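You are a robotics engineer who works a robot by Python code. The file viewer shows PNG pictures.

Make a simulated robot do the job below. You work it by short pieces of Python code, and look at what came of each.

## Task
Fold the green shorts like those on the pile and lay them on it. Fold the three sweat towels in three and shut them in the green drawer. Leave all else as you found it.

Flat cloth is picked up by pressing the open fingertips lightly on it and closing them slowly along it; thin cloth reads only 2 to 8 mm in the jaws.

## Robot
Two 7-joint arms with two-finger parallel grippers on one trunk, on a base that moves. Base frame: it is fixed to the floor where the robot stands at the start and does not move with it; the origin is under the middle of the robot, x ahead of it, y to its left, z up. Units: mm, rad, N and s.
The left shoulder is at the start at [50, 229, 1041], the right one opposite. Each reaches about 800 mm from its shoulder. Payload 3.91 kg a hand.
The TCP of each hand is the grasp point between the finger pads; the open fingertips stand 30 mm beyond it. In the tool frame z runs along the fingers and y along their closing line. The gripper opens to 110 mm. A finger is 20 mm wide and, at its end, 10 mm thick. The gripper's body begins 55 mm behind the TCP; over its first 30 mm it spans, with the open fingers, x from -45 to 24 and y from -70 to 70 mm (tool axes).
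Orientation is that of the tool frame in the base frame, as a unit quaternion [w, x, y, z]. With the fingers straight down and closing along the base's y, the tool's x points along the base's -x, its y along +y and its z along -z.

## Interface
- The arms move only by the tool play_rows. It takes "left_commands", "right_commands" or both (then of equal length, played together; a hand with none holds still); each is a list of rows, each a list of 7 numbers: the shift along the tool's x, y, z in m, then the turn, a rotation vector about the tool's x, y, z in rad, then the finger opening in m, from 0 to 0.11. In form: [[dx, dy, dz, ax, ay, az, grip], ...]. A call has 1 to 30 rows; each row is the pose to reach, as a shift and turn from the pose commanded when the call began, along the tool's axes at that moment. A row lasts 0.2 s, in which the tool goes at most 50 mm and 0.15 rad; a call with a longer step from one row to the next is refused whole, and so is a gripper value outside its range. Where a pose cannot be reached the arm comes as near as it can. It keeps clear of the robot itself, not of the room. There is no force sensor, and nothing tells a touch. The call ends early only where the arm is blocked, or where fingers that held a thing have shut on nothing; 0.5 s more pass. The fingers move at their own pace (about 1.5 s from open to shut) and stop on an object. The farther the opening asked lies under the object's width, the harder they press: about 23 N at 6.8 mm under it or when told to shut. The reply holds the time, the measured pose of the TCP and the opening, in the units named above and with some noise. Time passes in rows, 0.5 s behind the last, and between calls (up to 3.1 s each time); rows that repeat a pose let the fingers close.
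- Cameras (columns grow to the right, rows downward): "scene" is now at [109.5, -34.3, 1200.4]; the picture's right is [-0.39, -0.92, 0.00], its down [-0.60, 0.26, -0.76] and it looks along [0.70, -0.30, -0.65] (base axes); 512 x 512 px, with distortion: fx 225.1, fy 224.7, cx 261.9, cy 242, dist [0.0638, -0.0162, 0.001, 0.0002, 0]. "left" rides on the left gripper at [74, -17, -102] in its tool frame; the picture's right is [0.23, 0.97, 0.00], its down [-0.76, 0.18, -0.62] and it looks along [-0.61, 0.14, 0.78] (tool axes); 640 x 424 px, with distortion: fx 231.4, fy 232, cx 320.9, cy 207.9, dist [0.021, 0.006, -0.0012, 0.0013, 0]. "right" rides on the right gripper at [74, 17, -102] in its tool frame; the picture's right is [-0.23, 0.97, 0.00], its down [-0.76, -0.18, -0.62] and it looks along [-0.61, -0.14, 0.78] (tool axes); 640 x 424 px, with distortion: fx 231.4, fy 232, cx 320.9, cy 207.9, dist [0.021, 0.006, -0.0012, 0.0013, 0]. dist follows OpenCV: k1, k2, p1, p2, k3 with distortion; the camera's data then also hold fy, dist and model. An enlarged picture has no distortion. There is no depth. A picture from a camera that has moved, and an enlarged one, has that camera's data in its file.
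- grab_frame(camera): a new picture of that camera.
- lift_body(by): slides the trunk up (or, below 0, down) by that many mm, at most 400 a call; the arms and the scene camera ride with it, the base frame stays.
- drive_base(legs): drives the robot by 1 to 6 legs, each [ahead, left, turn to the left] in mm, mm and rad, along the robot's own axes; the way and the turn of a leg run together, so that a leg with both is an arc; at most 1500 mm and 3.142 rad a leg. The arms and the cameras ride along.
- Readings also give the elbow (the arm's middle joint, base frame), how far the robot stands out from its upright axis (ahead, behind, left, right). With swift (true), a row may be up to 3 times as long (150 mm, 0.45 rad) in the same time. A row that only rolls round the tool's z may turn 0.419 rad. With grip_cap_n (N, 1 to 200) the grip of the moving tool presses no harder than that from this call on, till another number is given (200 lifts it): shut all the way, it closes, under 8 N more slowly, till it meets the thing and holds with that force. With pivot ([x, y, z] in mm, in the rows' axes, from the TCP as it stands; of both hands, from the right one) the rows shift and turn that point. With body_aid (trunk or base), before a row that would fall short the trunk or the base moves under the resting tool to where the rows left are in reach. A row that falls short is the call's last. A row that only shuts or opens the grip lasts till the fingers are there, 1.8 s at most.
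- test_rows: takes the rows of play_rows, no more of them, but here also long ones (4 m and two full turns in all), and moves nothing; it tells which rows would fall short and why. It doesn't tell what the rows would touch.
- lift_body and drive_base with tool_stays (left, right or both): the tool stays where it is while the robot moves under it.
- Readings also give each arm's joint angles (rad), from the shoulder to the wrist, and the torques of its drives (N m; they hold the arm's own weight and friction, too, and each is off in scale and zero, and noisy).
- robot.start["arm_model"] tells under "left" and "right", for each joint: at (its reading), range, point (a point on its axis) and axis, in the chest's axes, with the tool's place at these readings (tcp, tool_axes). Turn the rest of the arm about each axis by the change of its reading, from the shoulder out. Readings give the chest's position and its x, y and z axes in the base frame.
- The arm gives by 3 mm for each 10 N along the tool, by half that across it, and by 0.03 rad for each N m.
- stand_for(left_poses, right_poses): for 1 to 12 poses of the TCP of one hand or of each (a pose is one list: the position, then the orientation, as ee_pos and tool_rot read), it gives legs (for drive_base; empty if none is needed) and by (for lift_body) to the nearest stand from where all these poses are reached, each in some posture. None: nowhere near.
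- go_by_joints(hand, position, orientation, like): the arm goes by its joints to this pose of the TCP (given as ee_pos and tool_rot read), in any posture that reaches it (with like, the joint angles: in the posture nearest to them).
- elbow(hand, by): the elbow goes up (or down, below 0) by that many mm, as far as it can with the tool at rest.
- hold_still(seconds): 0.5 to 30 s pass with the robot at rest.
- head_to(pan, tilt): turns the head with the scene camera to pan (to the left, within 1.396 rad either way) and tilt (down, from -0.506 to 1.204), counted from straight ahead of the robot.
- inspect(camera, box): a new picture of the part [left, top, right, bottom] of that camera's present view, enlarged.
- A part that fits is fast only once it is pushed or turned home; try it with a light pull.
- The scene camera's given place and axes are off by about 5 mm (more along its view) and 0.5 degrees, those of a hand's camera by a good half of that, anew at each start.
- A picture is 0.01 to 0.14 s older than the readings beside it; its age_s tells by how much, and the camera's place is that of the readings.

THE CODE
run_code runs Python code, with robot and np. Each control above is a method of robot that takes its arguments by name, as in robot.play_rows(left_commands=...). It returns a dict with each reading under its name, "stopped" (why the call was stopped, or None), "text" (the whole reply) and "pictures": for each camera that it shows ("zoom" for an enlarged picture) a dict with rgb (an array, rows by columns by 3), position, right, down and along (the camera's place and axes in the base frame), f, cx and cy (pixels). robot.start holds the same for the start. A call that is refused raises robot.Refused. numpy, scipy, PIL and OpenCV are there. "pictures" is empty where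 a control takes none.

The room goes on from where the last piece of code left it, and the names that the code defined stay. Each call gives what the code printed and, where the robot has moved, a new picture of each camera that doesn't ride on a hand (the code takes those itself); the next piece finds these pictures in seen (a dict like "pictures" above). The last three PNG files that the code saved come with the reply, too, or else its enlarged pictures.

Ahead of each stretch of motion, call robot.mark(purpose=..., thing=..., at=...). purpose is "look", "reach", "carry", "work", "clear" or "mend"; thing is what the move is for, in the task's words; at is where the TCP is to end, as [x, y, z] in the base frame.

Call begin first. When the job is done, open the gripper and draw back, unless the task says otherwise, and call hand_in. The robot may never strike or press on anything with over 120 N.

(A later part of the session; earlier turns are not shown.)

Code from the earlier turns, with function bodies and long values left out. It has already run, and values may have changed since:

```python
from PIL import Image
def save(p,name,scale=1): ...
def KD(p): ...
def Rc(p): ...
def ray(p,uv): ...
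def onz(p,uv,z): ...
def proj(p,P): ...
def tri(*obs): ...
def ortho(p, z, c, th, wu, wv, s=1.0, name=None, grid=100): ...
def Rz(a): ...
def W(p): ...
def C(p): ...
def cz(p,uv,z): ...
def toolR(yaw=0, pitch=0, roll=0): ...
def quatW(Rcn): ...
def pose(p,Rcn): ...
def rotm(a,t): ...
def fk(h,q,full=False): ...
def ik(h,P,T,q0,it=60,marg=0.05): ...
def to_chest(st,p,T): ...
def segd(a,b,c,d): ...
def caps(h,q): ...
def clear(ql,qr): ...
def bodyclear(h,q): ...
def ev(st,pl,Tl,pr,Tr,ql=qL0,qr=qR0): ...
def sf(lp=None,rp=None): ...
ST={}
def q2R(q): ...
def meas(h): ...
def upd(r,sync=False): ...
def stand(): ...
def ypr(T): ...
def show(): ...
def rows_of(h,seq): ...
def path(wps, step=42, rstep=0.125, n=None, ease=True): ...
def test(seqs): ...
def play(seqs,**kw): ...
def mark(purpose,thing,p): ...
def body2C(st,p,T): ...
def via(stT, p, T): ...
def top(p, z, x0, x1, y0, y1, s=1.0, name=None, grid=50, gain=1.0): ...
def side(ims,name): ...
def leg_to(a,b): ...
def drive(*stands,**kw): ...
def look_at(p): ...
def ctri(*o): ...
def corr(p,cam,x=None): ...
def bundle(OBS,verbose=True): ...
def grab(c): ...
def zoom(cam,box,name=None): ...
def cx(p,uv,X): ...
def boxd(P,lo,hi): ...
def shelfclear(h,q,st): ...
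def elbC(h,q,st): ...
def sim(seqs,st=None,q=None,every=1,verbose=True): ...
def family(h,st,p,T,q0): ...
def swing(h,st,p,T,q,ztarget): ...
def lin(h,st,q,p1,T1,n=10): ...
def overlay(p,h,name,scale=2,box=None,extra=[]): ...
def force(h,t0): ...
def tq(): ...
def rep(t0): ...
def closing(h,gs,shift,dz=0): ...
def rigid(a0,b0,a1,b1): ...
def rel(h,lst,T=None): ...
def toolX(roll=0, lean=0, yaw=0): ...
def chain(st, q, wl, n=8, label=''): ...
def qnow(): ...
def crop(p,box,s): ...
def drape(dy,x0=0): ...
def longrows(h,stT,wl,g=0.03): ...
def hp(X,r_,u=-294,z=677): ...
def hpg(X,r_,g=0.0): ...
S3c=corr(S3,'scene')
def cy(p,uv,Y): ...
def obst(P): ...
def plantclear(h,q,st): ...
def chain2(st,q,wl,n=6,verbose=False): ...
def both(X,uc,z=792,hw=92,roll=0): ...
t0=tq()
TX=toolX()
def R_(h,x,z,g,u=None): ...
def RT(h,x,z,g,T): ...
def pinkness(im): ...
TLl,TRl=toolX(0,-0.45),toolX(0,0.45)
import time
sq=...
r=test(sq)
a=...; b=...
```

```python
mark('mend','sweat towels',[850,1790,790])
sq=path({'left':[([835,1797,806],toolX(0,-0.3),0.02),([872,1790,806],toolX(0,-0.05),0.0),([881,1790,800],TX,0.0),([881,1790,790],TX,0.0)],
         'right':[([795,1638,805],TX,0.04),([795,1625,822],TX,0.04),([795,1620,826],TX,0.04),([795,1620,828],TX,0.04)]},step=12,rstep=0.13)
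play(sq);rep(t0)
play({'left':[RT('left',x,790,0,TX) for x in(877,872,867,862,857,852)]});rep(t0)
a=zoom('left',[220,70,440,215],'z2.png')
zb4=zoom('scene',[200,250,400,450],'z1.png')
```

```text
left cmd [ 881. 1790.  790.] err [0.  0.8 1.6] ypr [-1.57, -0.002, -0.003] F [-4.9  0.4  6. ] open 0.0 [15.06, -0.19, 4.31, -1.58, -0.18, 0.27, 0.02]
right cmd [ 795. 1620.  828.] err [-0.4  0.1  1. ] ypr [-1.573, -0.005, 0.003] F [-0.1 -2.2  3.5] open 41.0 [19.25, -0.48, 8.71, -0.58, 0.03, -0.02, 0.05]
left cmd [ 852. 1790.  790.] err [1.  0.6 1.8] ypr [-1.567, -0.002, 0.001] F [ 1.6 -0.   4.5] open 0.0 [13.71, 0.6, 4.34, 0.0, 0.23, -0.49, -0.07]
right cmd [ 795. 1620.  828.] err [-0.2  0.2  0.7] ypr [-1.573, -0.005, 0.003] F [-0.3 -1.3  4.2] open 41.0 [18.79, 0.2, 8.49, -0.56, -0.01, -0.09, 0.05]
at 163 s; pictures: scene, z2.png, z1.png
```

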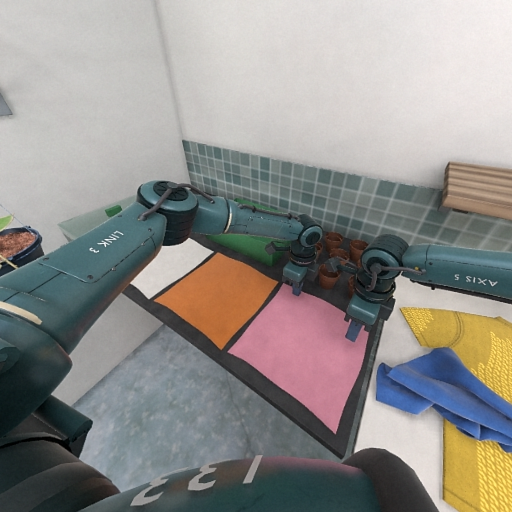

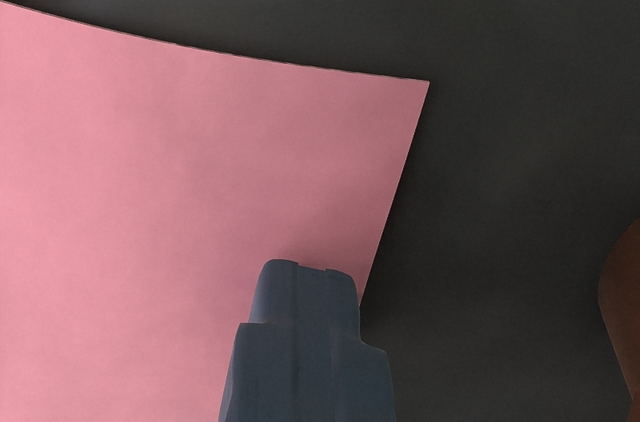

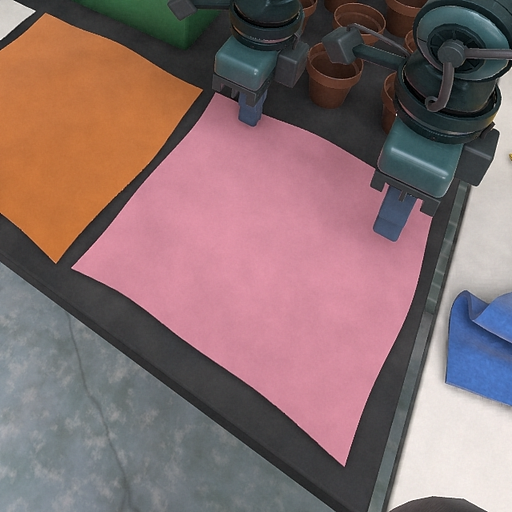

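```python
mark('look','sweat towels',[760,1620,900])
play(path({'left':[([845,1792,830],TX,0.02),([760,1820,900],TX,0.05)],'right':[([790,1620,850],TX,0.045),([760,1620,900],TX,0.05)]}))
upd(robot.head_to(pan=-1.39,tilt=0.45))
S30=grab('scene');save(S30,'s.png',2)
L30=grab('left');R30=grab('right');side([Image.fromarray(L30['rgb']),Image.fromarray(R30['rgb'])],'l.png')
```

```text
at 168 s; pictures: scene, s.png, l.png
```

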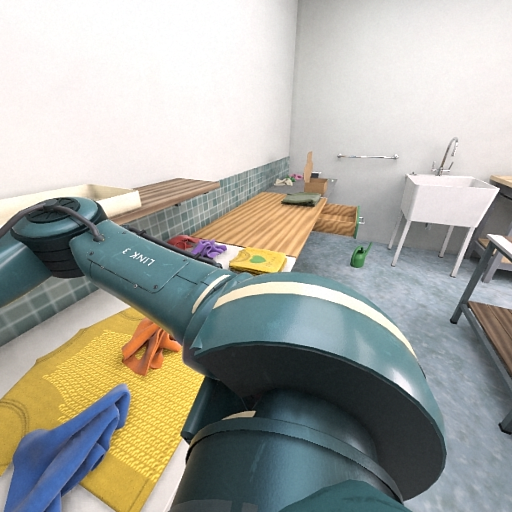

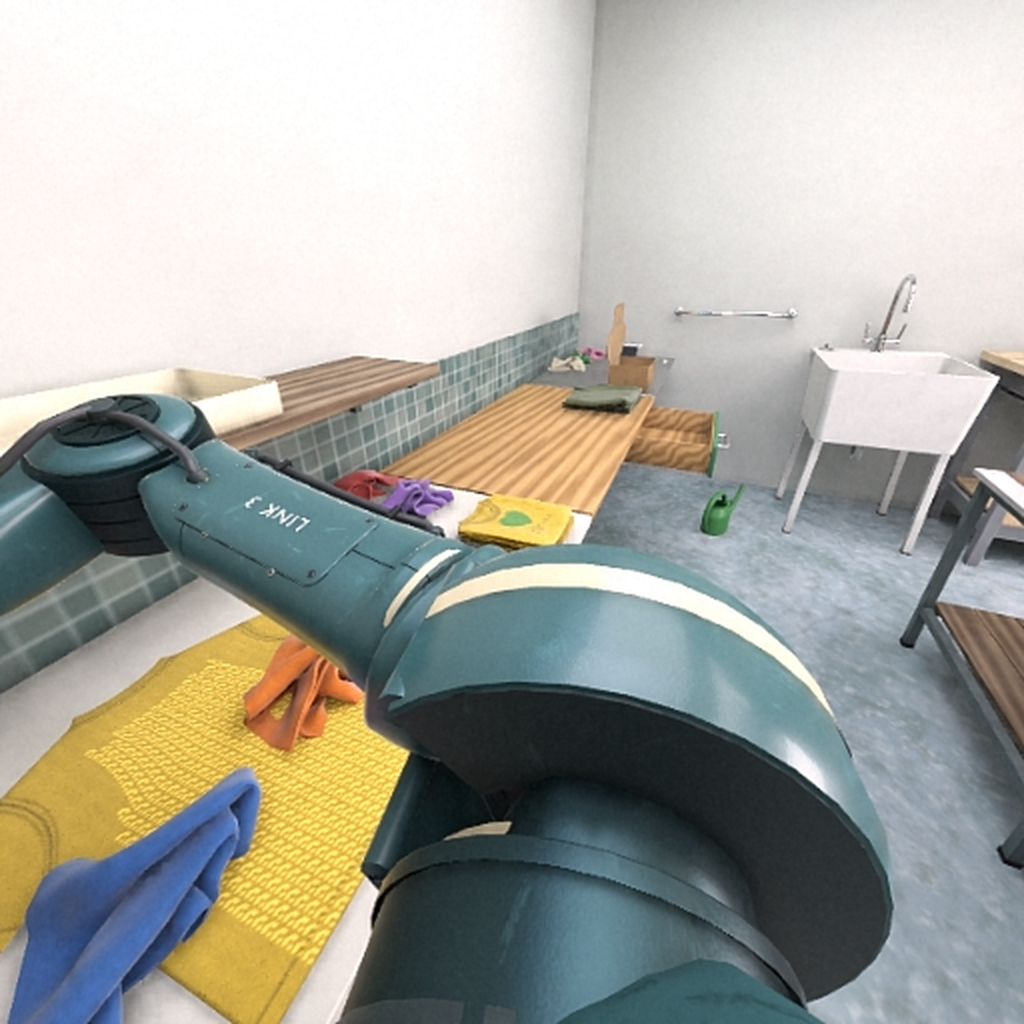

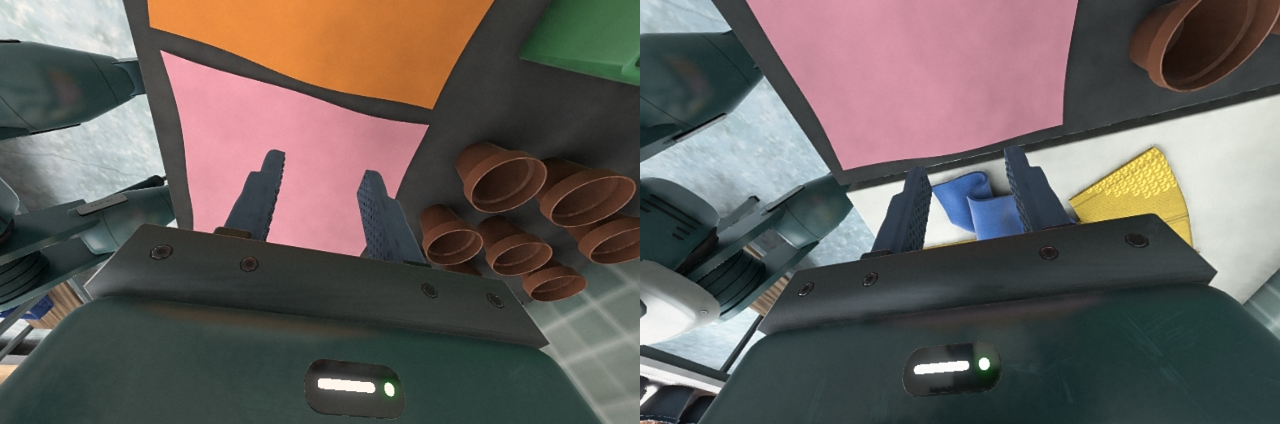

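```python
a=zoom('scene',[392,130,512,290],'z1.png');b=zoom('scene',[260,140,350,220],'z2.png');c=zoom('scene',[0,160,160,260],'z3.png')
print(cz(S30,(491,178),760),cz(S30,(491,178),900),cz(S30,(485,236),720),cz(S30,(453,322),0),cz(S30,(484,281),0))
```

```text
[-1002.7 -2122.7   760. ] [ -634. -1172.   900.] [-331.8 -169.3  720. ] [-413.1 -248.5    0. ] [-827.9 -983.5    0. ]
at 168 s; pictures: z1.png, z2.png, z3.png
```

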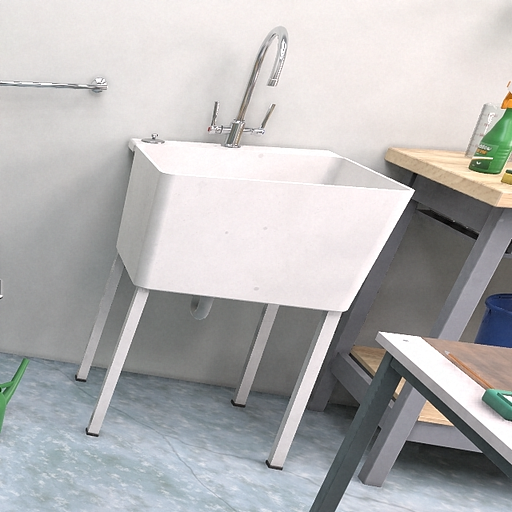

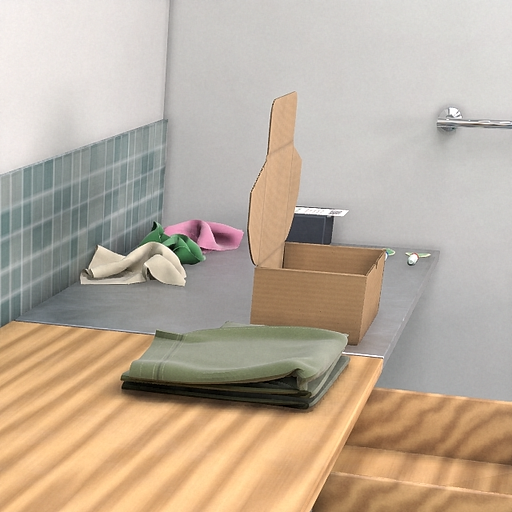

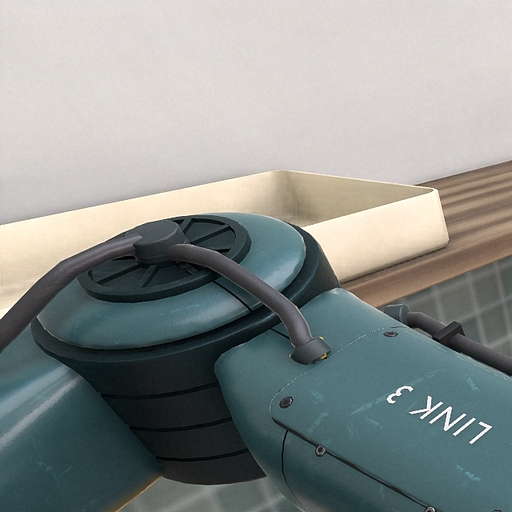

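```python
mark('reach','sweat towels',[645,1640,785])
look_at([720,1800,760])
sq=path({'left':[([660,1885,840],TX,0.06),([648,1890,805],TX,0.06)],'right':[([660,1638,835],TX,0.06),([648,1640,800],TX,0.06)]},step=34)
sq['left']+=[(np.array([648,1890,z_]),TX,0.06) for z_ in(797,792,789.5)]
sq['right']+=[(np.array([648,1640,z_]),TX,0.06) for z_ in(792,787,784.5)]
qq=sim(sq,every=4);print(plantclear('left',qq['left'],stand()));r=test(sq)
if 'every row' in r['text']:
    t0=tq();play(sq);rep(t0)
    gs=list(np.arange(0.056,0.025,-0.004))
    play({'left':closing('left',gs,[0,0,0]),'right':closing('right',gs,[0,0,0])});rep(t0)
    a=zoom('left',[220,70,440,215]);b=zoom('right',[220,70,440,215]);side([Image.fromarray(a['rgb']),Image.fromarray(b['rgb'])],'o2.png')
```

```text
0 {'left': 0, 'right': 0} arms 50 shelf 353 body 267 185 elbL [ 534.6 2037.4 1163. ] elbR [ 729.6 1332.8 1162.8]
4 {'left': 0, 'right': 0} arms 87 shelf 446 body 244 108 elbL [ 464.3 2087.1 1137. ] elbR [ 733.8 1369.2 1135.4]
8 {'left': 0, 'right': 0} arms 90 shelf 461 body 242 100 elbL [ 466.5 2087.2 1118.4] elbR [ 733.9 1383.  1107.4]
9 {'left': 0, 'right': 0} arms 90 shelf 461 body 242 100 elbL [ 467.2 2086.9 1117.4] elbR [ 733.9 1383.5 1105.8]
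85.11795293228124
every row is in reach
left cmd [ 648.  1890.   789.5] err [-1.1 -0.4  1.6] ypr [-1.567, -0.003, 0.007] F [2.5 2.1 5.2] open 60.6 [10.04, -0.23, 5.08, 0.54, -0.15, 0.08, -0.04]
right cmd [ 648.  1640.   784.5] err [-0.3  0.3  3.7] ypr [-1.573, 0.0, -0.003] F [ 3.4 -0.9 14.2] open 59.8 [12.41, -0.25, 5.79, 0.17, -0.04, -0.49, 0.06]
left cmd [ 648.  1890.   789.5] err [-1.1 -0.4  1.6] ypr [-1.573, -0.001, 0.006] F [3.9 0.8 7.8] open 28.2 [8.63, 0.34, 4.04, 0.26, 0.18, -0.37, -0.12]
right cmd [ 648.  1640.   784.5] err [-2.6  0.8  3.1] ypr [-1.565, -0.004, -0.009] F [-1.9  0.3 13. ] open 29.0 [15.04, 0.64, 5.02, -1.54, -1.31, 0.33, 0.08]
at 176 s; pictures: scene, o2.png
```

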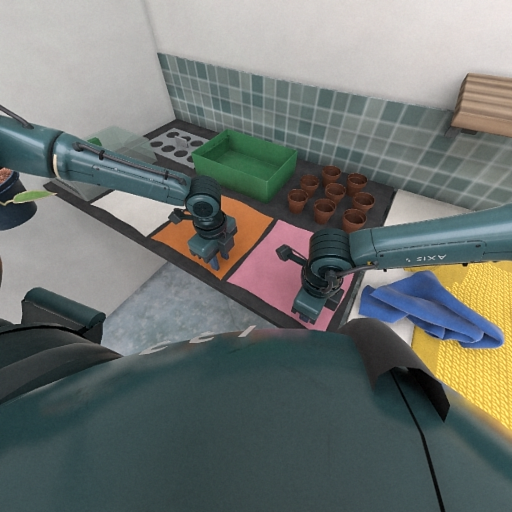

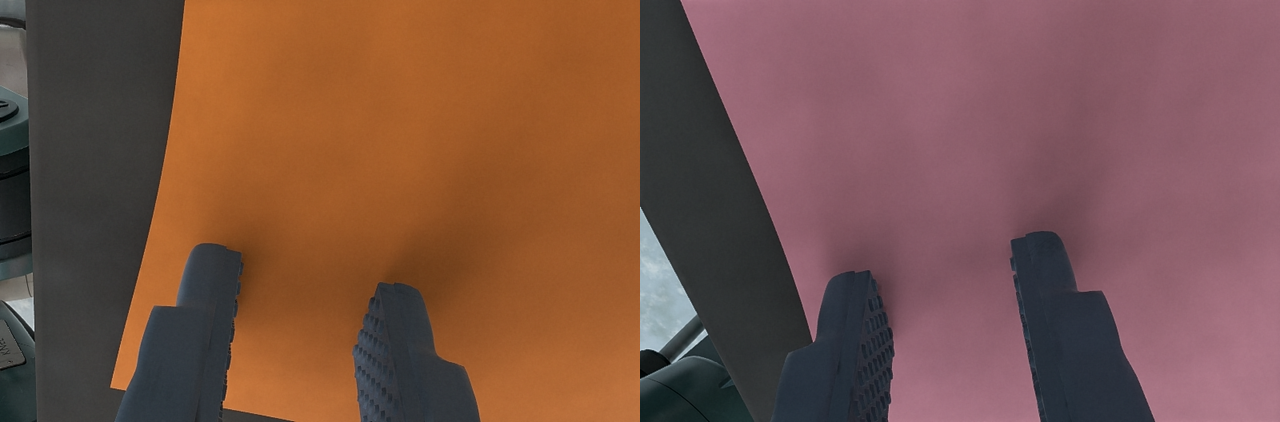

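```python
mark('look','sweat towels',[700,1640,930])
pl,Tl=body2C(stand(),[400,150,-180],toolX(0));pr,Tr=body2C(stand(),[400,-130,-180],toolX(0))
play(path({'left':[([650,1885,840],TX,0.035),(pl,Tl,0.05)],'right':[([652,1630,840],TX,0.035),(pr,Tr,0.05)]}));show();print(ST['stands out'])
drive((200,1450,-1.45));show()
upd(robot.head_to(pan=-1.2,tilt=0.3))
S31=grab('scene');save(S31,'s.png',2)
```

```text
t 177.7 stand [ 329.4 1572.6] 0.2 1110.6 stopped None
  left [ 690.9 1798.8  932.7] ypr [-1.369, 0.003, 0.0] err [-0.3  0.1  1.1] open 50.1 elb [ 523.5 2041.9 1183.9] q [1.904, 0.726, -1.922, 2.021, 1.745, -1.351, -0.337]
  right [ 746.9 1524.2  933. ] ypr [-1.372, 0.002, -0.001] err [ 0.  -0.1  1.4] open 49.9 elb [ 700.4 1232.4 1179. ] q [1.864, 0.67, -1.871, 2.0, -1.407, 1.374, -0.291]
[460.0, 300.0, 490.0, 470.0]
t 182.0 stand [ 199.3 1443.9] -1.409 1110.6 stopped None
  left [ 411.2 1074.2  932.2] ypr [-2.98, 0.004, 0.0] err [0. 0. 0.] open 50.1 elb [ 659.6 1232.8 1184. ] q [1.902, 0.726, -1.922, 2.021, 1.744, -1.349, -0.339]
  right [ 135.3 1028.9  932.3] ypr [-2.982, 0.002, 0.0] err [0. 0. 0.] open 49.9 elb [-154.2 1086.1 1179.1] q [1.864, 0.668, -1.873, 2.0, -1.41, 1.374, -0.288]
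at 184 s; pictures: scene, s.png
```

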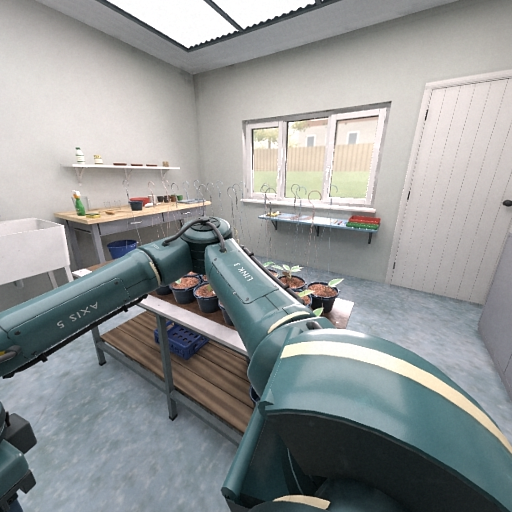

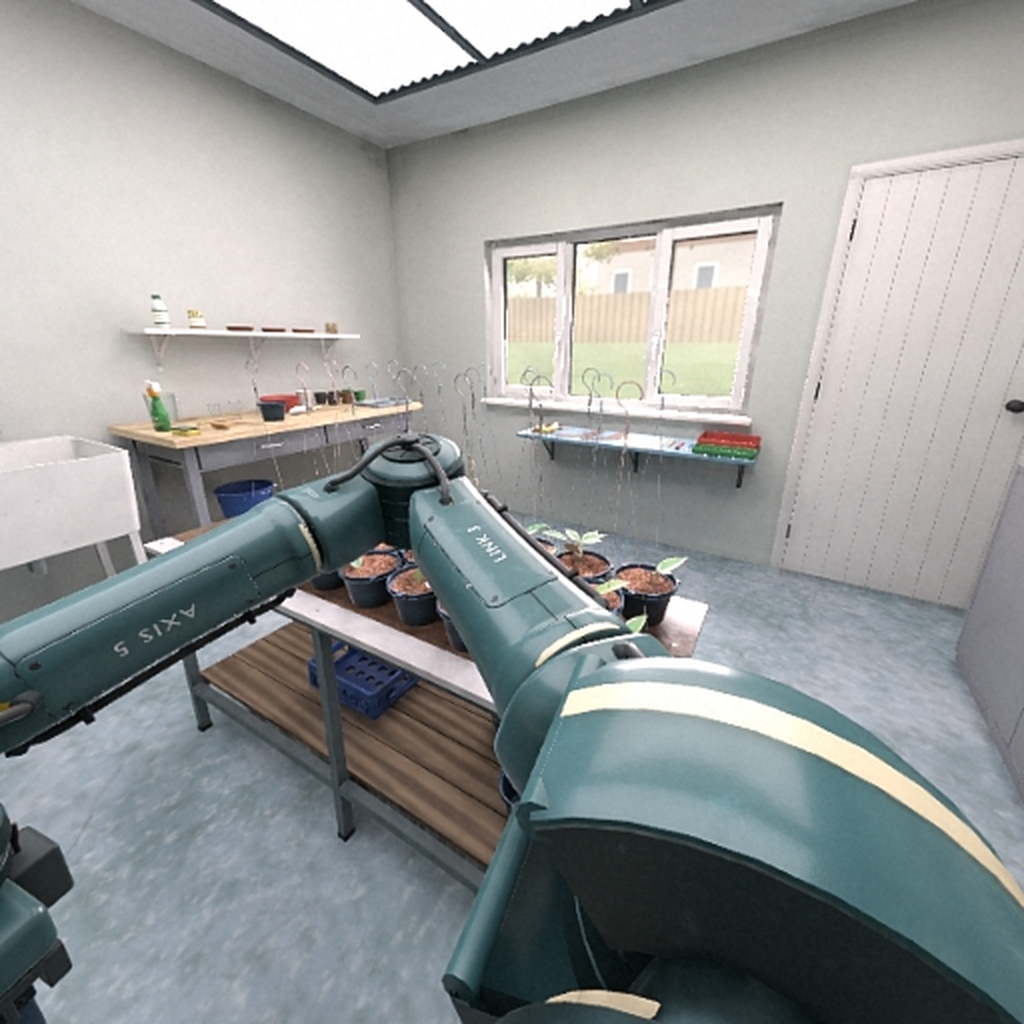

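```python
a=zoom('scene',[250,190,390,260],'z1.png');b=zoom('scene',[50,165,140,255],'z2.png');c=zoom('scene',[130,160,220,250],'z3.png')
```

```text
at 184 s; pictures: z1.png, z2.png, z3.png
```

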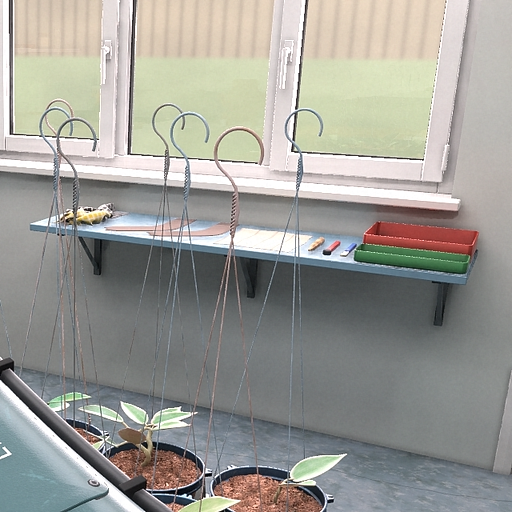

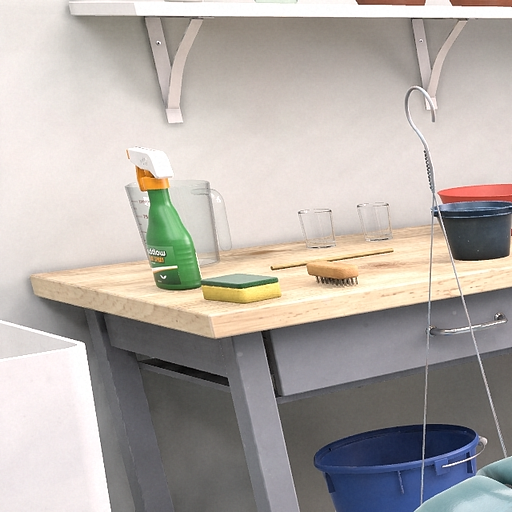

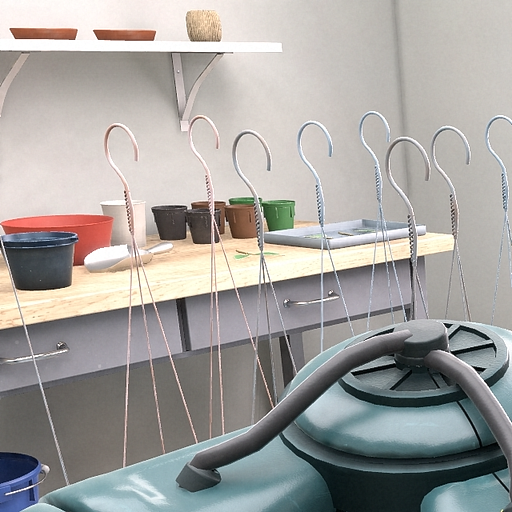

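```python
a=zoom('scene',[258,192,318,240],'z1.png');b=zoom('scene',[300,198,360,246],'z2.png')
L31=grab('left');R31=grab('right');side([Image.fromarray(L31['rgb']),Image.fromarray(R31['rgb'])],'l.png')
```

```text
at 184 s; pictures: z1.png, z2.png, l.png
```

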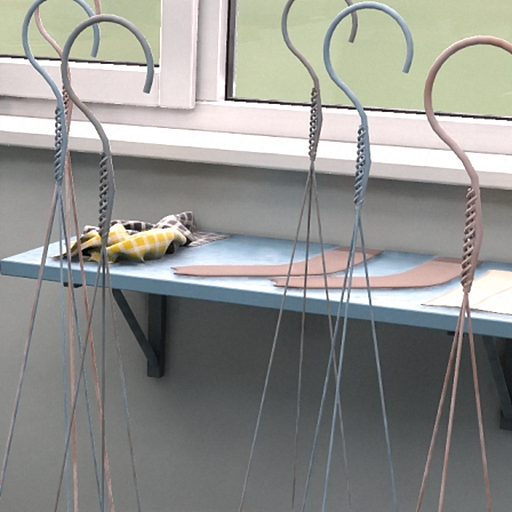

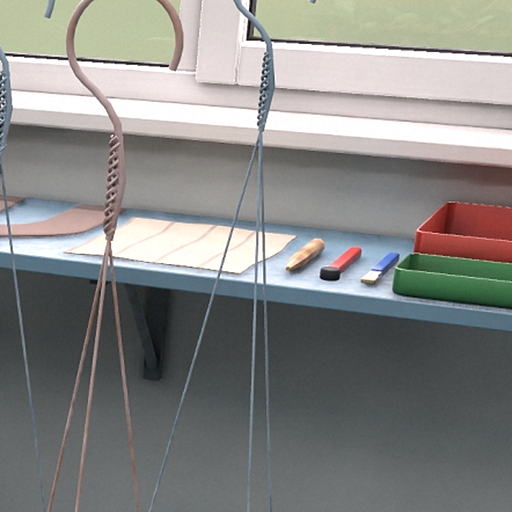

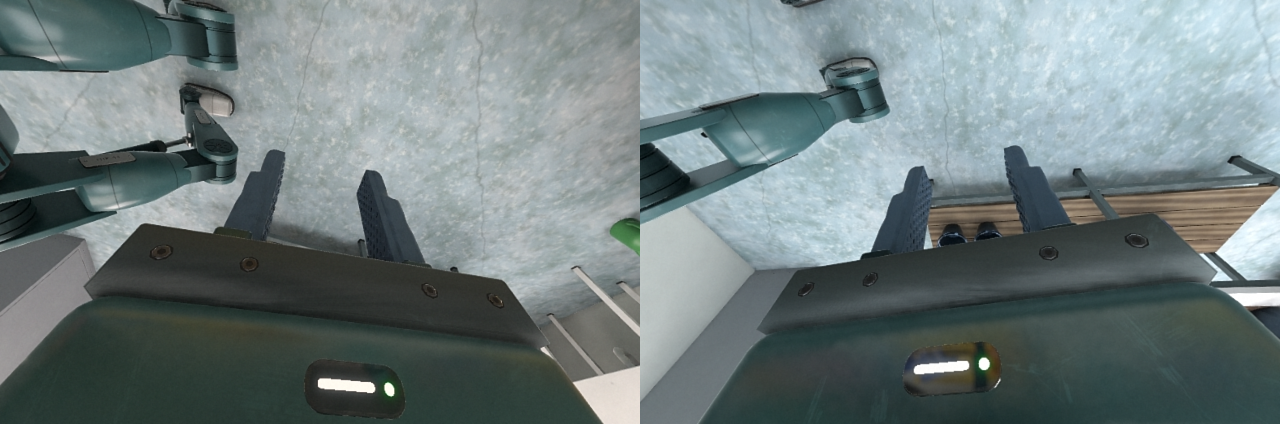

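```python
a=zoom('scene',[60,230,230,400],'z1.png')
mark('look','sweat towels',meas('right')[0])
upd(robot.head_to(pan=0.35,tilt=0.35))
S32=grab('scene');save(S32,'s.png',2)
```

```text
at 186 s; pictures: scene, z1.png, s.png
```

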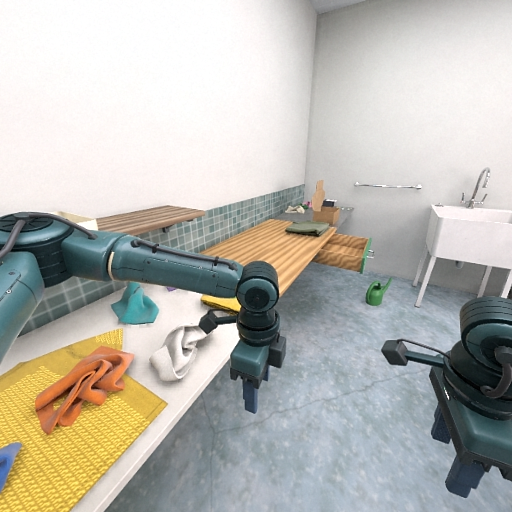

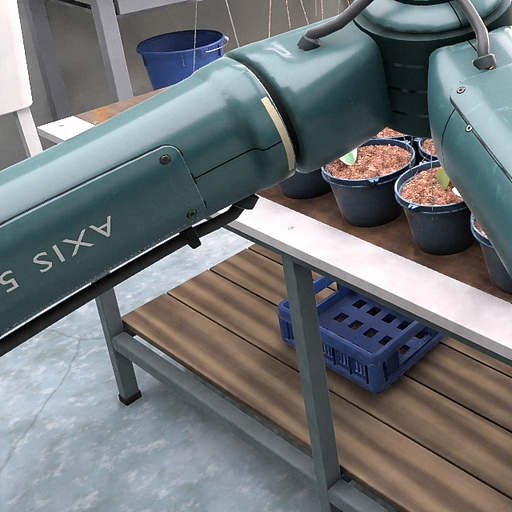

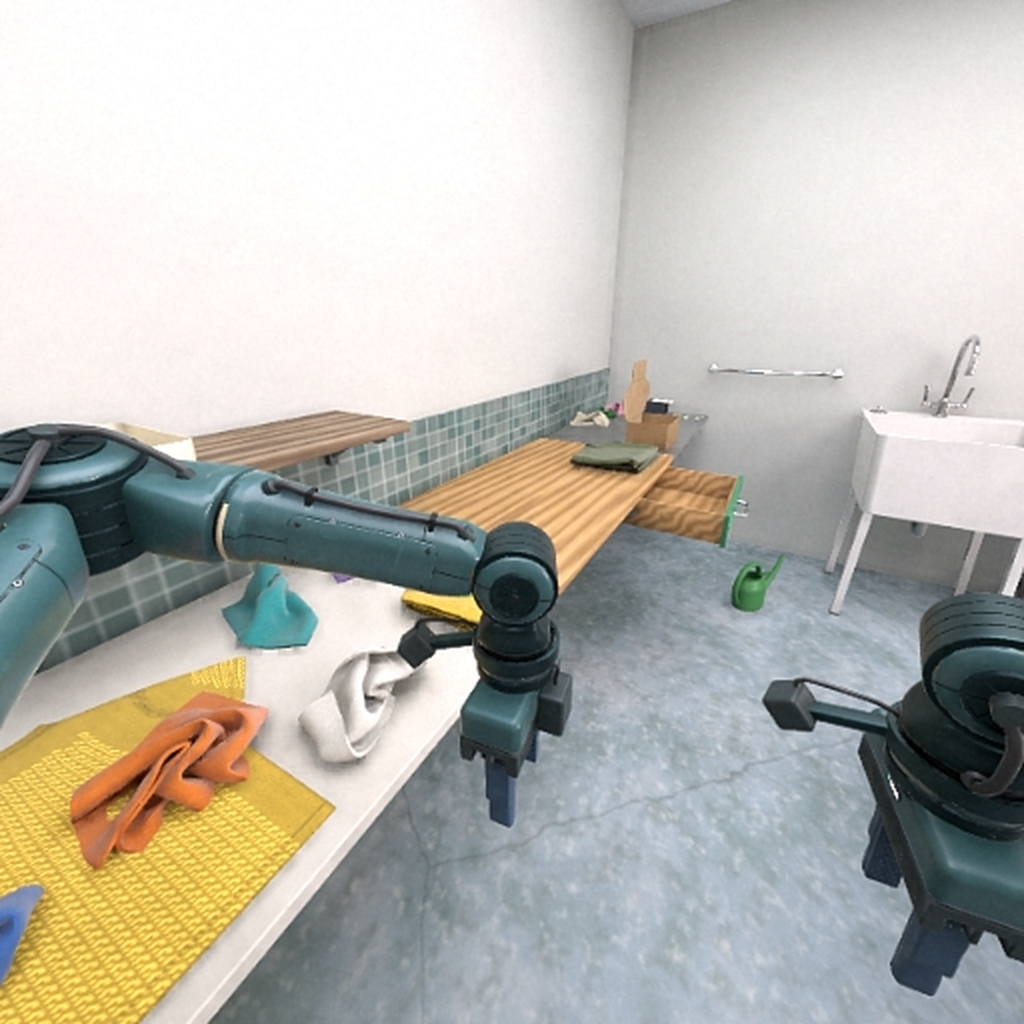

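```python
pl,Tl=body2C(stand(),[330,190,-400],toolX(0));pr,Tr=body2C(stand(),[330,-170,-400],toolX(0))
sq=path({'left':[(pl,Tl,0.05)],'right':[(pr,Tr,0.05)]});sim(sq,every=10);r=test(sq)
if 'every row' in r['text']:
    mark('look','sweat towels',pr+[0,0,170])
    upd(robot.lift_body(by=165),True)
    pl,Tl=body2C(stand(),[330,190,-400],toolX(0));pr,Tr=body2C(stand(),[330,-170,-400],toolX(0))
    play(path({'left':[(pl,Tl,0.05)],'right':[(pr,Tr,0.05)]}));show();print(ST['stands out'])
    upd(robot.head_to(pan=1.2,tilt=0.45))
    S33=grab('scene');save(S33,'s1.png',2)
    upd(robot.head_to(pan=-0.7,tilt=0.45))
    S34=grab('scene');save(S34,'s2.png',2)
```

```text
0 {'left': 0, 'right': 0} arms 127 shelf 267 body 197 189 elbL [ 663.3 1233.2 1175.3] elbR [-157.4 1085.9 1169.9]
7 {'left': 0, 'right': 0} arms 200 shelf 248 body 165 154 elbL [ 669.7 1233.4 1074.9] elbR [-165.9 1087.4 1067.1]
every row is in reach
t 191.4 stand [ 198.7 1443.9] -1.409 1276.1 stopped None
  left [ 440.  1148.6  875.3] ypr [-2.982, 0.002, 0.0] err [ 0.7 -0.2  1.2] open 50.1 elb [ 674.6 1242.3 1230. ] q [1.415, 0.787, -2.161, 2.042, 1.1, -1.021, -0.148]
  right [  84.  1090.9  874.8] ypr [-2.982, -0.002, 0.004] err [0.  0.1 0.7] open 49.9 elb [-166.1 1087.1 1231.9] q [1.436, 0.705, -2.189, 2.032, -2.037, 1.009, -0.07]
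[390.0, 300.0, 510.0, 490.0]
at 195 s; pictures: scene, s1.png, s2.png
```

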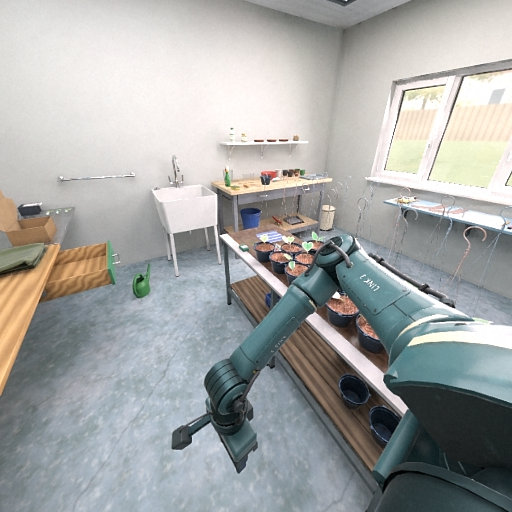

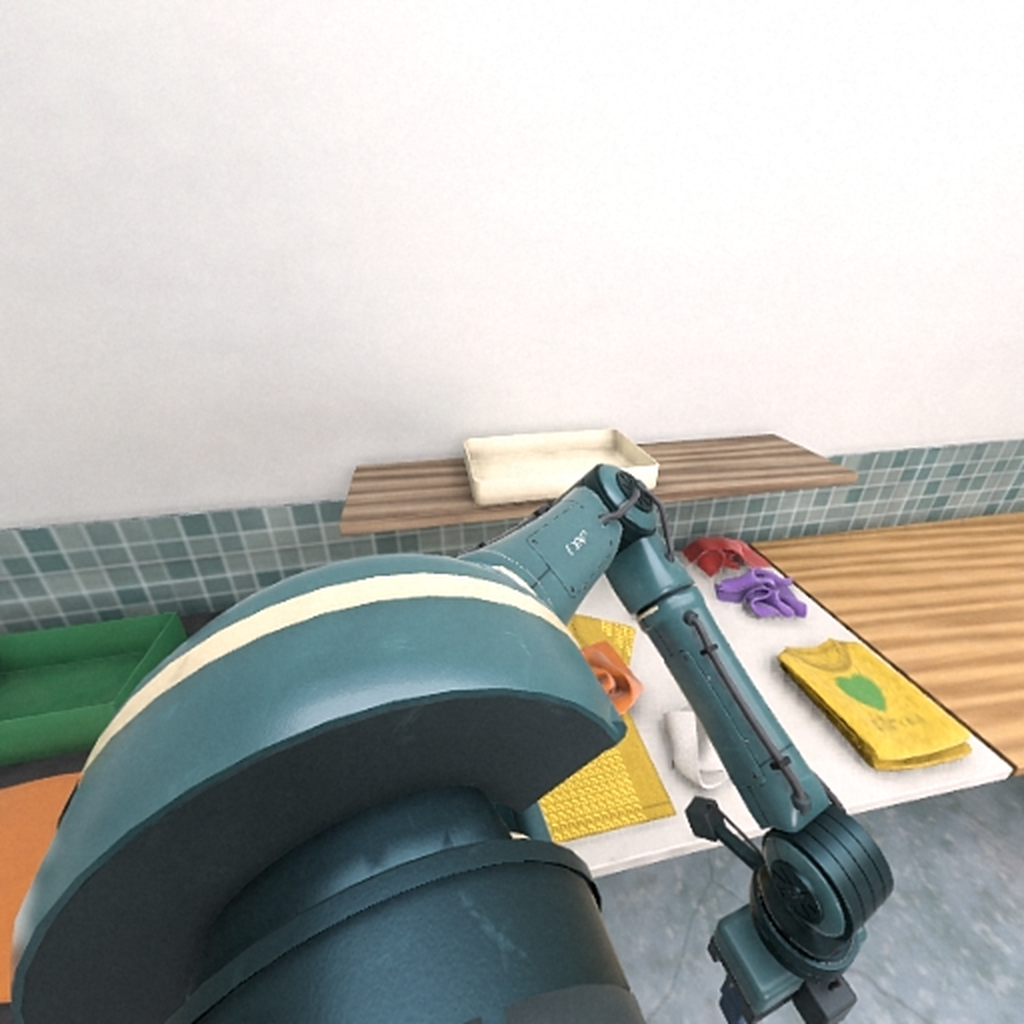

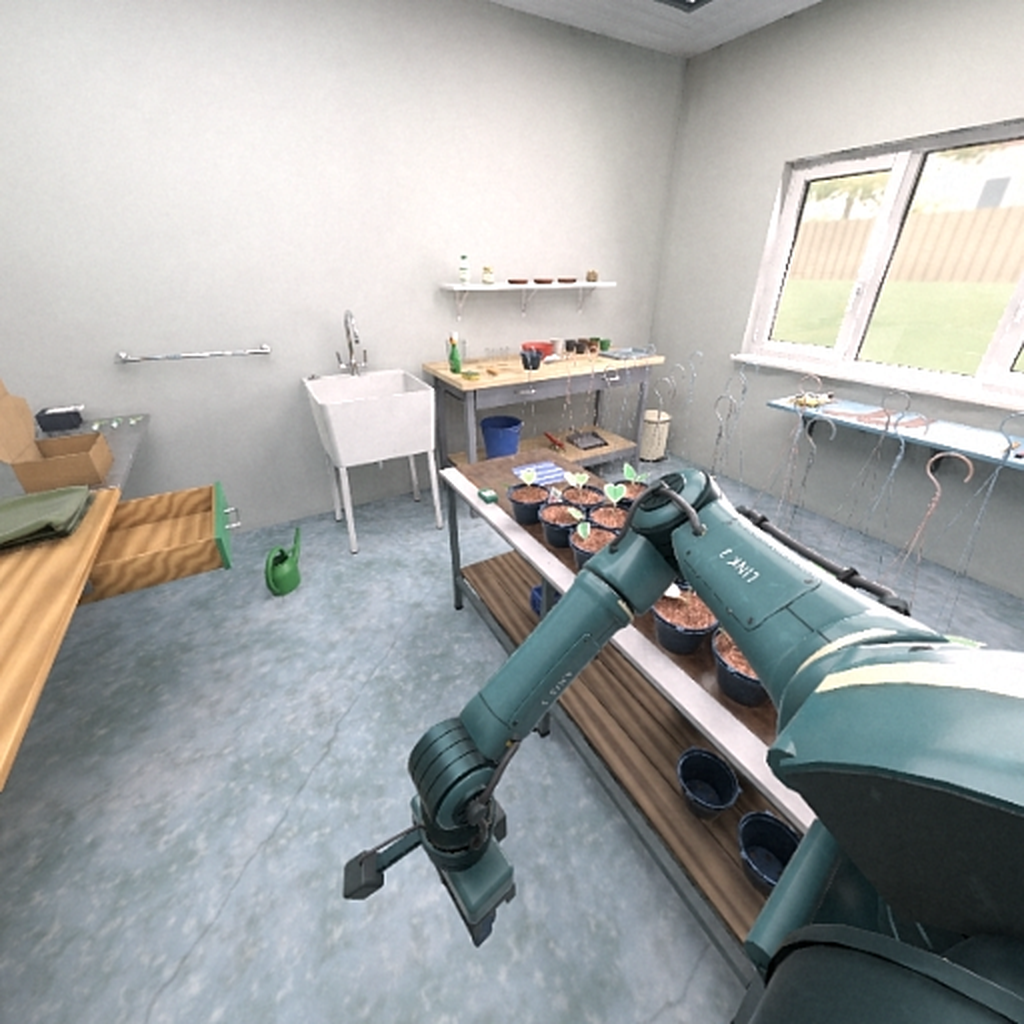

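```python
a=zoom('scene',[220,205,320,285],'z1.png');b=zoom('scene',[140,150,240,250],'z2.png');c=zoom('scene',[0,180,130,310],'z3.png')
```

```text
at 195 s; pictures: z1.png, z2.png, z3.png
```

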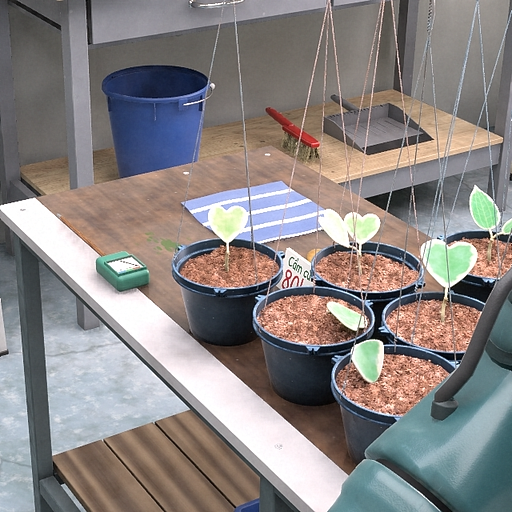

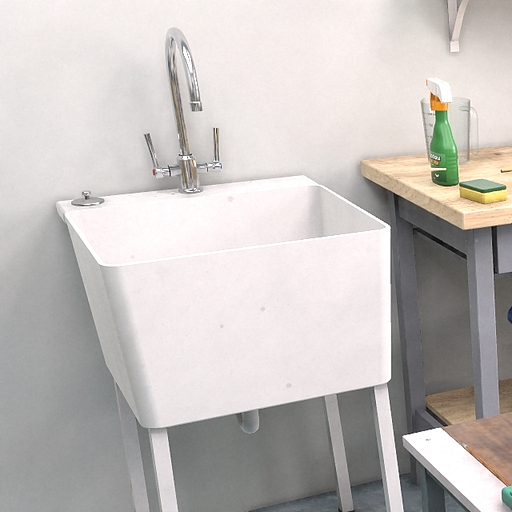

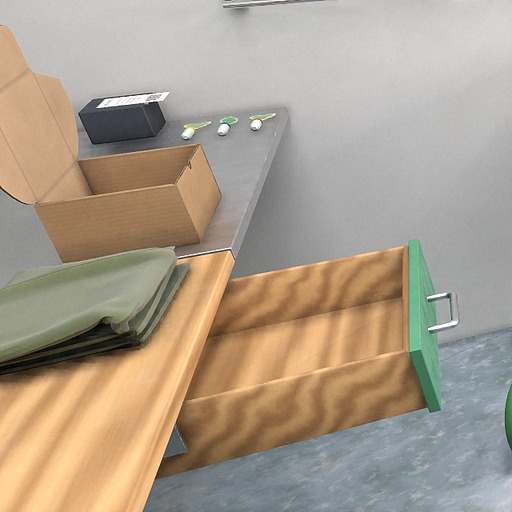

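```python
mark('look','sweat towels',[450,1600,875])
drive((150,1520,0.5));show()
upd(robot.head_to(pan=1.39,tilt=0.35))
S35=grab('scene');save(S35,'s1.png',2)
```

```text
t 200.3 stand [ 149.9 1519.4] 0.507 1276.3 stopped None
  left [ 346.4 1846.4  875.5] ypr [-1.065, 0.002, 0.001] err [0. 0. 0.] open 50.1 elb [ 179.4 2036.1 1230. ] q [1.415, 0.785, -2.159, 2.042, 1.101, -1.021, -0.148]
  right [ 521.  1531.   874.8] ypr [-1.066, -0.003, 0.003] err [0. 0. 0.] open 49.9 elb [ 608.3 1297.1 1231.9] q [1.436, 0.705, -2.189, 2.032, -2.037, 1.009, -0.07]
at 203 s; pictures: scene, s1.png
```

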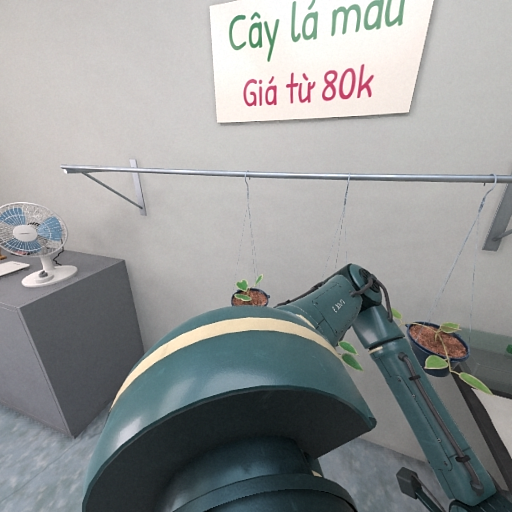

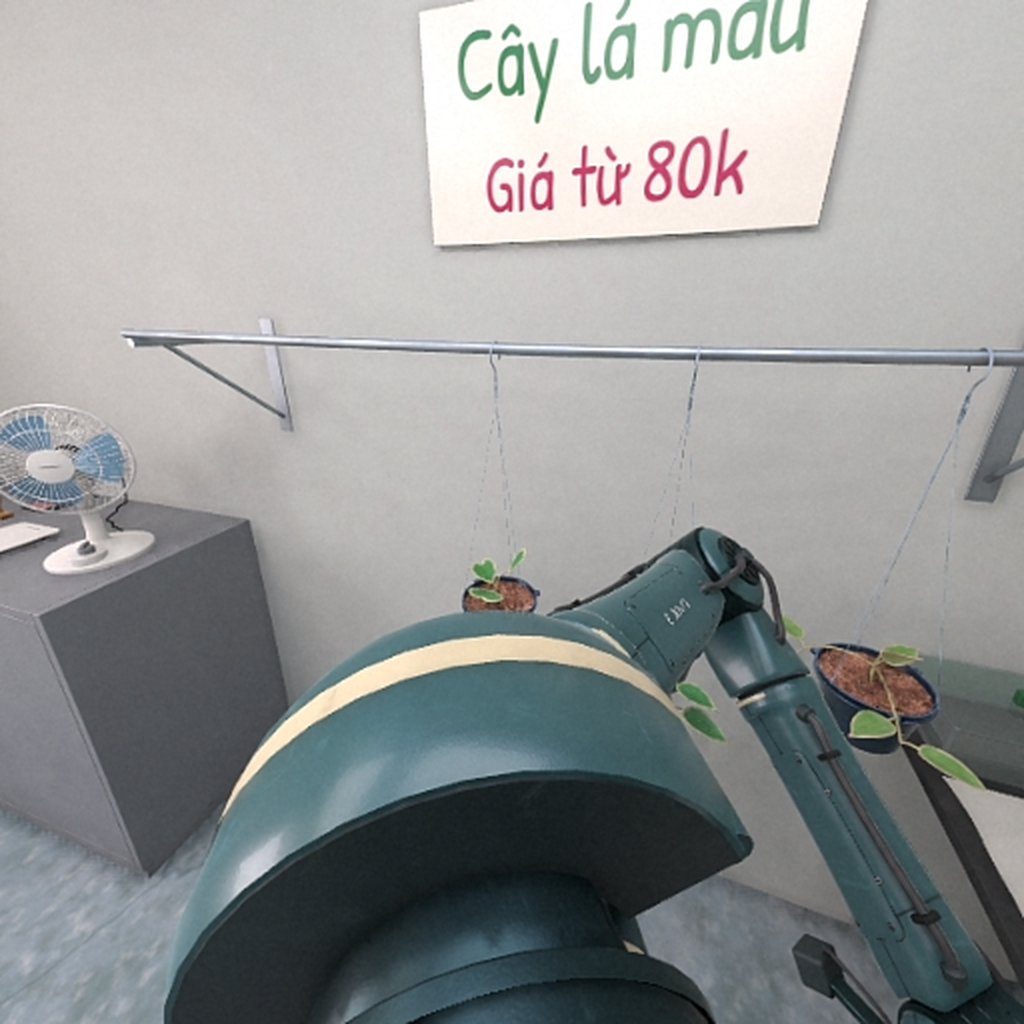

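```python
a=zoom('scene',[0,225,80,305],'z1.png')
crop(S3c,(70,140,200,200),8).save('z2.png')
```

```text
at 203 s; pictures: z1.png, z2.png
```

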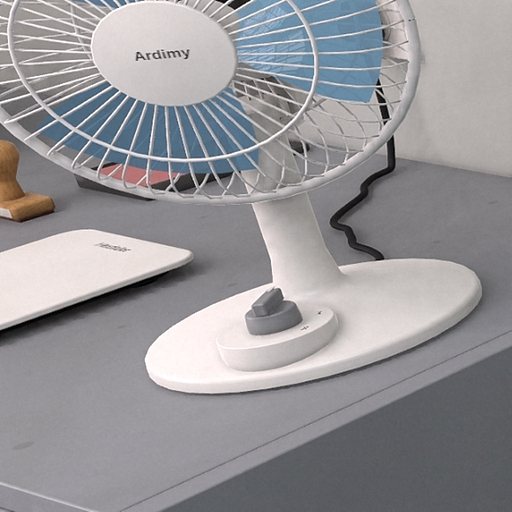

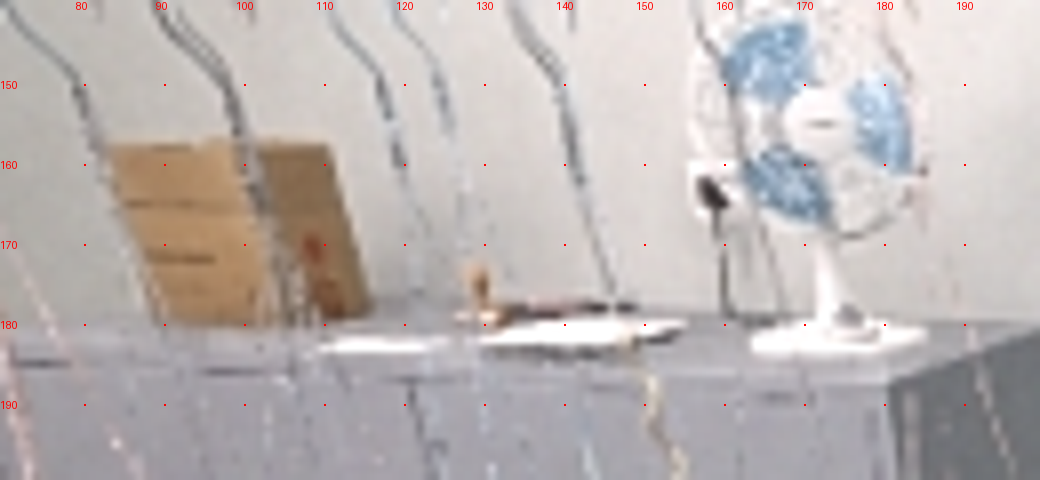

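```python
mark('mend','sweat towels',[575,1680,765])
drive((105,1690,0.0))
upd(robot.lift_body(by=-250,tool_stays='both'),True);show();print(plantclear('left',qnow()['left'],stand()))
look_at([680,1750,760])
rr=0.55;Tt=toolX(rr)
def padpose(X,z,g,u=1690): # far finger's inner tip corner at (X,u,z)
    return (np.array([X-g*500*np.cos(rr)-30*np.sin(rr),u,z-g*500*np.sin(rr)+30*np.cos(rr)]),Tt,g)
sq=path({'right':[(np.array([520,1640,860]),toolX(0.35),0.08),padpose(634,790,0.09),padpose(634,768,0.09)]},step=34)
sim(sq,every=4);r=test(sq);print(sq['right'][-1][0])
```

```text
t 209.2 stand [ 106.  1687.9] -0.005 1027.1 stopped None
  left [ 437.9 1876.6  876.3] ypr [-1.577, 0.003, 0.0] err [0. 0. 0.] open 50.1 elb [ 338.2 2159.6 1096.8] q [1.97, 0.963, -1.857, 2.3, 1.77, -1.452, -0.279]
  right [ 435.4 1516.1  875.5] ypr [-1.579, 0.0, 0.007] err [0. 0. 0.] open 49.9 elb [ 349.6 1230.7 1108. ] q [1.991, 0.881, -1.881, 2.293, -1.365, 1.412, -0.213]
38.74746428572209
0 {'right': 0} arms 182 shelf 589 body 160 144 elbL [ 338.4 2159.2 1096.7] elbR [ 365.1 1246.9 1113.5]
4 {'right': 0} arms 90 shelf 589 body 160 151 elbL [ 338.4 2159.2 1096.7] elbR [ 428.5 1348.4 1124. ]
8 {'right': 0} arms 68 shelf 589 body 160 176 elbL [ 338.4 2159.2 1096.7] elbR [ 459.  1420.4 1076.6]
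9 {'right': 0} arms 74 shelf 589 body 160 176 elbL [ 338.4 2159.2 1096.7] elbR [ 460.5 1422.8 1068.6]
every row is in reach
[ 580.  1690.   770.1]
at 211 s; pictures: scene
```

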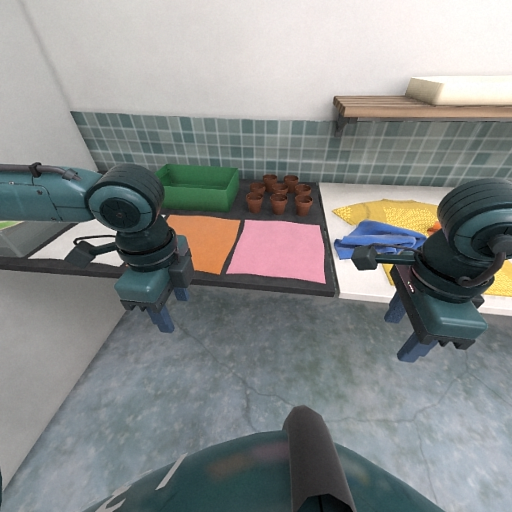

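```python
play(sq);t0=tq()
play({'right':[padpose(634,z_,0.09) for z_ in(762,757,753.5)]});rep(t0)
a=zoom('right',[240,50,520,235],'z1.png')
```

```text
left cmd [ 437.9 1876.6  876.3] err [-0.7 -0.1 -0.4] ypr [-1.577, 0.003, 0.0] F [0.6 1.8 0.1] open 50.1 [8.18, -1.57, 5.06, -0.89, -0.06, -0.04, -0.04]
right cmd [ 580.  1690.   755.6] err [-0.6  0.3  2.7] ypr [-1.57, -0.004, 0.556] F [-3.6 -3.6 14.3] open 88.8 [13.2, -0.31, 5.23, -0.64, 0.02, -0.3, 0.05]
at 214 s; pictures: scene, z1.png
```

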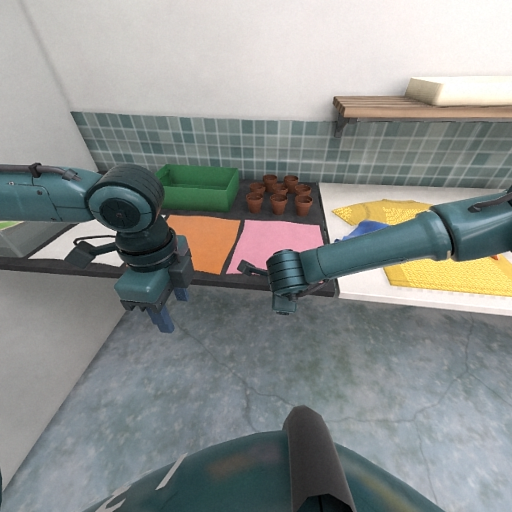

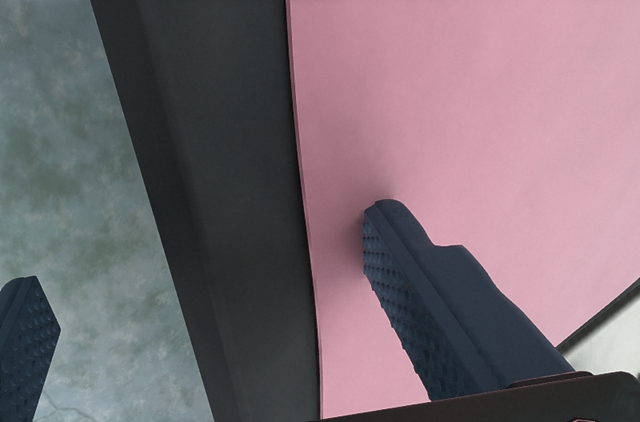

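```python
print(stand()); print(meas('right')); print(meas('left'))
ps=grab('scene'); pr=grab('right'); pl=grab('left')
from PIL import Image
Image.fromarray(ps['rgb']).resize((1024,1024)).save('s.png')
Image.fromarray(pr['rgb']).resize((1280,848)).save('r.png')
Image.fromarray(pl['rgb']).resize((1280,848)).save('l.png')
```

```text
(np.float64(105.39407650243912), np.float64(1688.0057045632868), np.float64(-0.005429731631442891), np.float64(1027.3))
(array([ 579.4, 1690.3,  758.3]), array([[-0. ,  0.8,  0.5],
       [ 1. ,  0. ,  0. ],
       [ 0. ,  0.5, -0.8]]))
(array([ 437.2, 1876.5,  875.9]), array([[ 0.,  1.,  0.],
       [ 1., -0., -0.],
       [-0.,  0., -1.]]))
at 214 s; pictures: s.png, r.png, l.png
```

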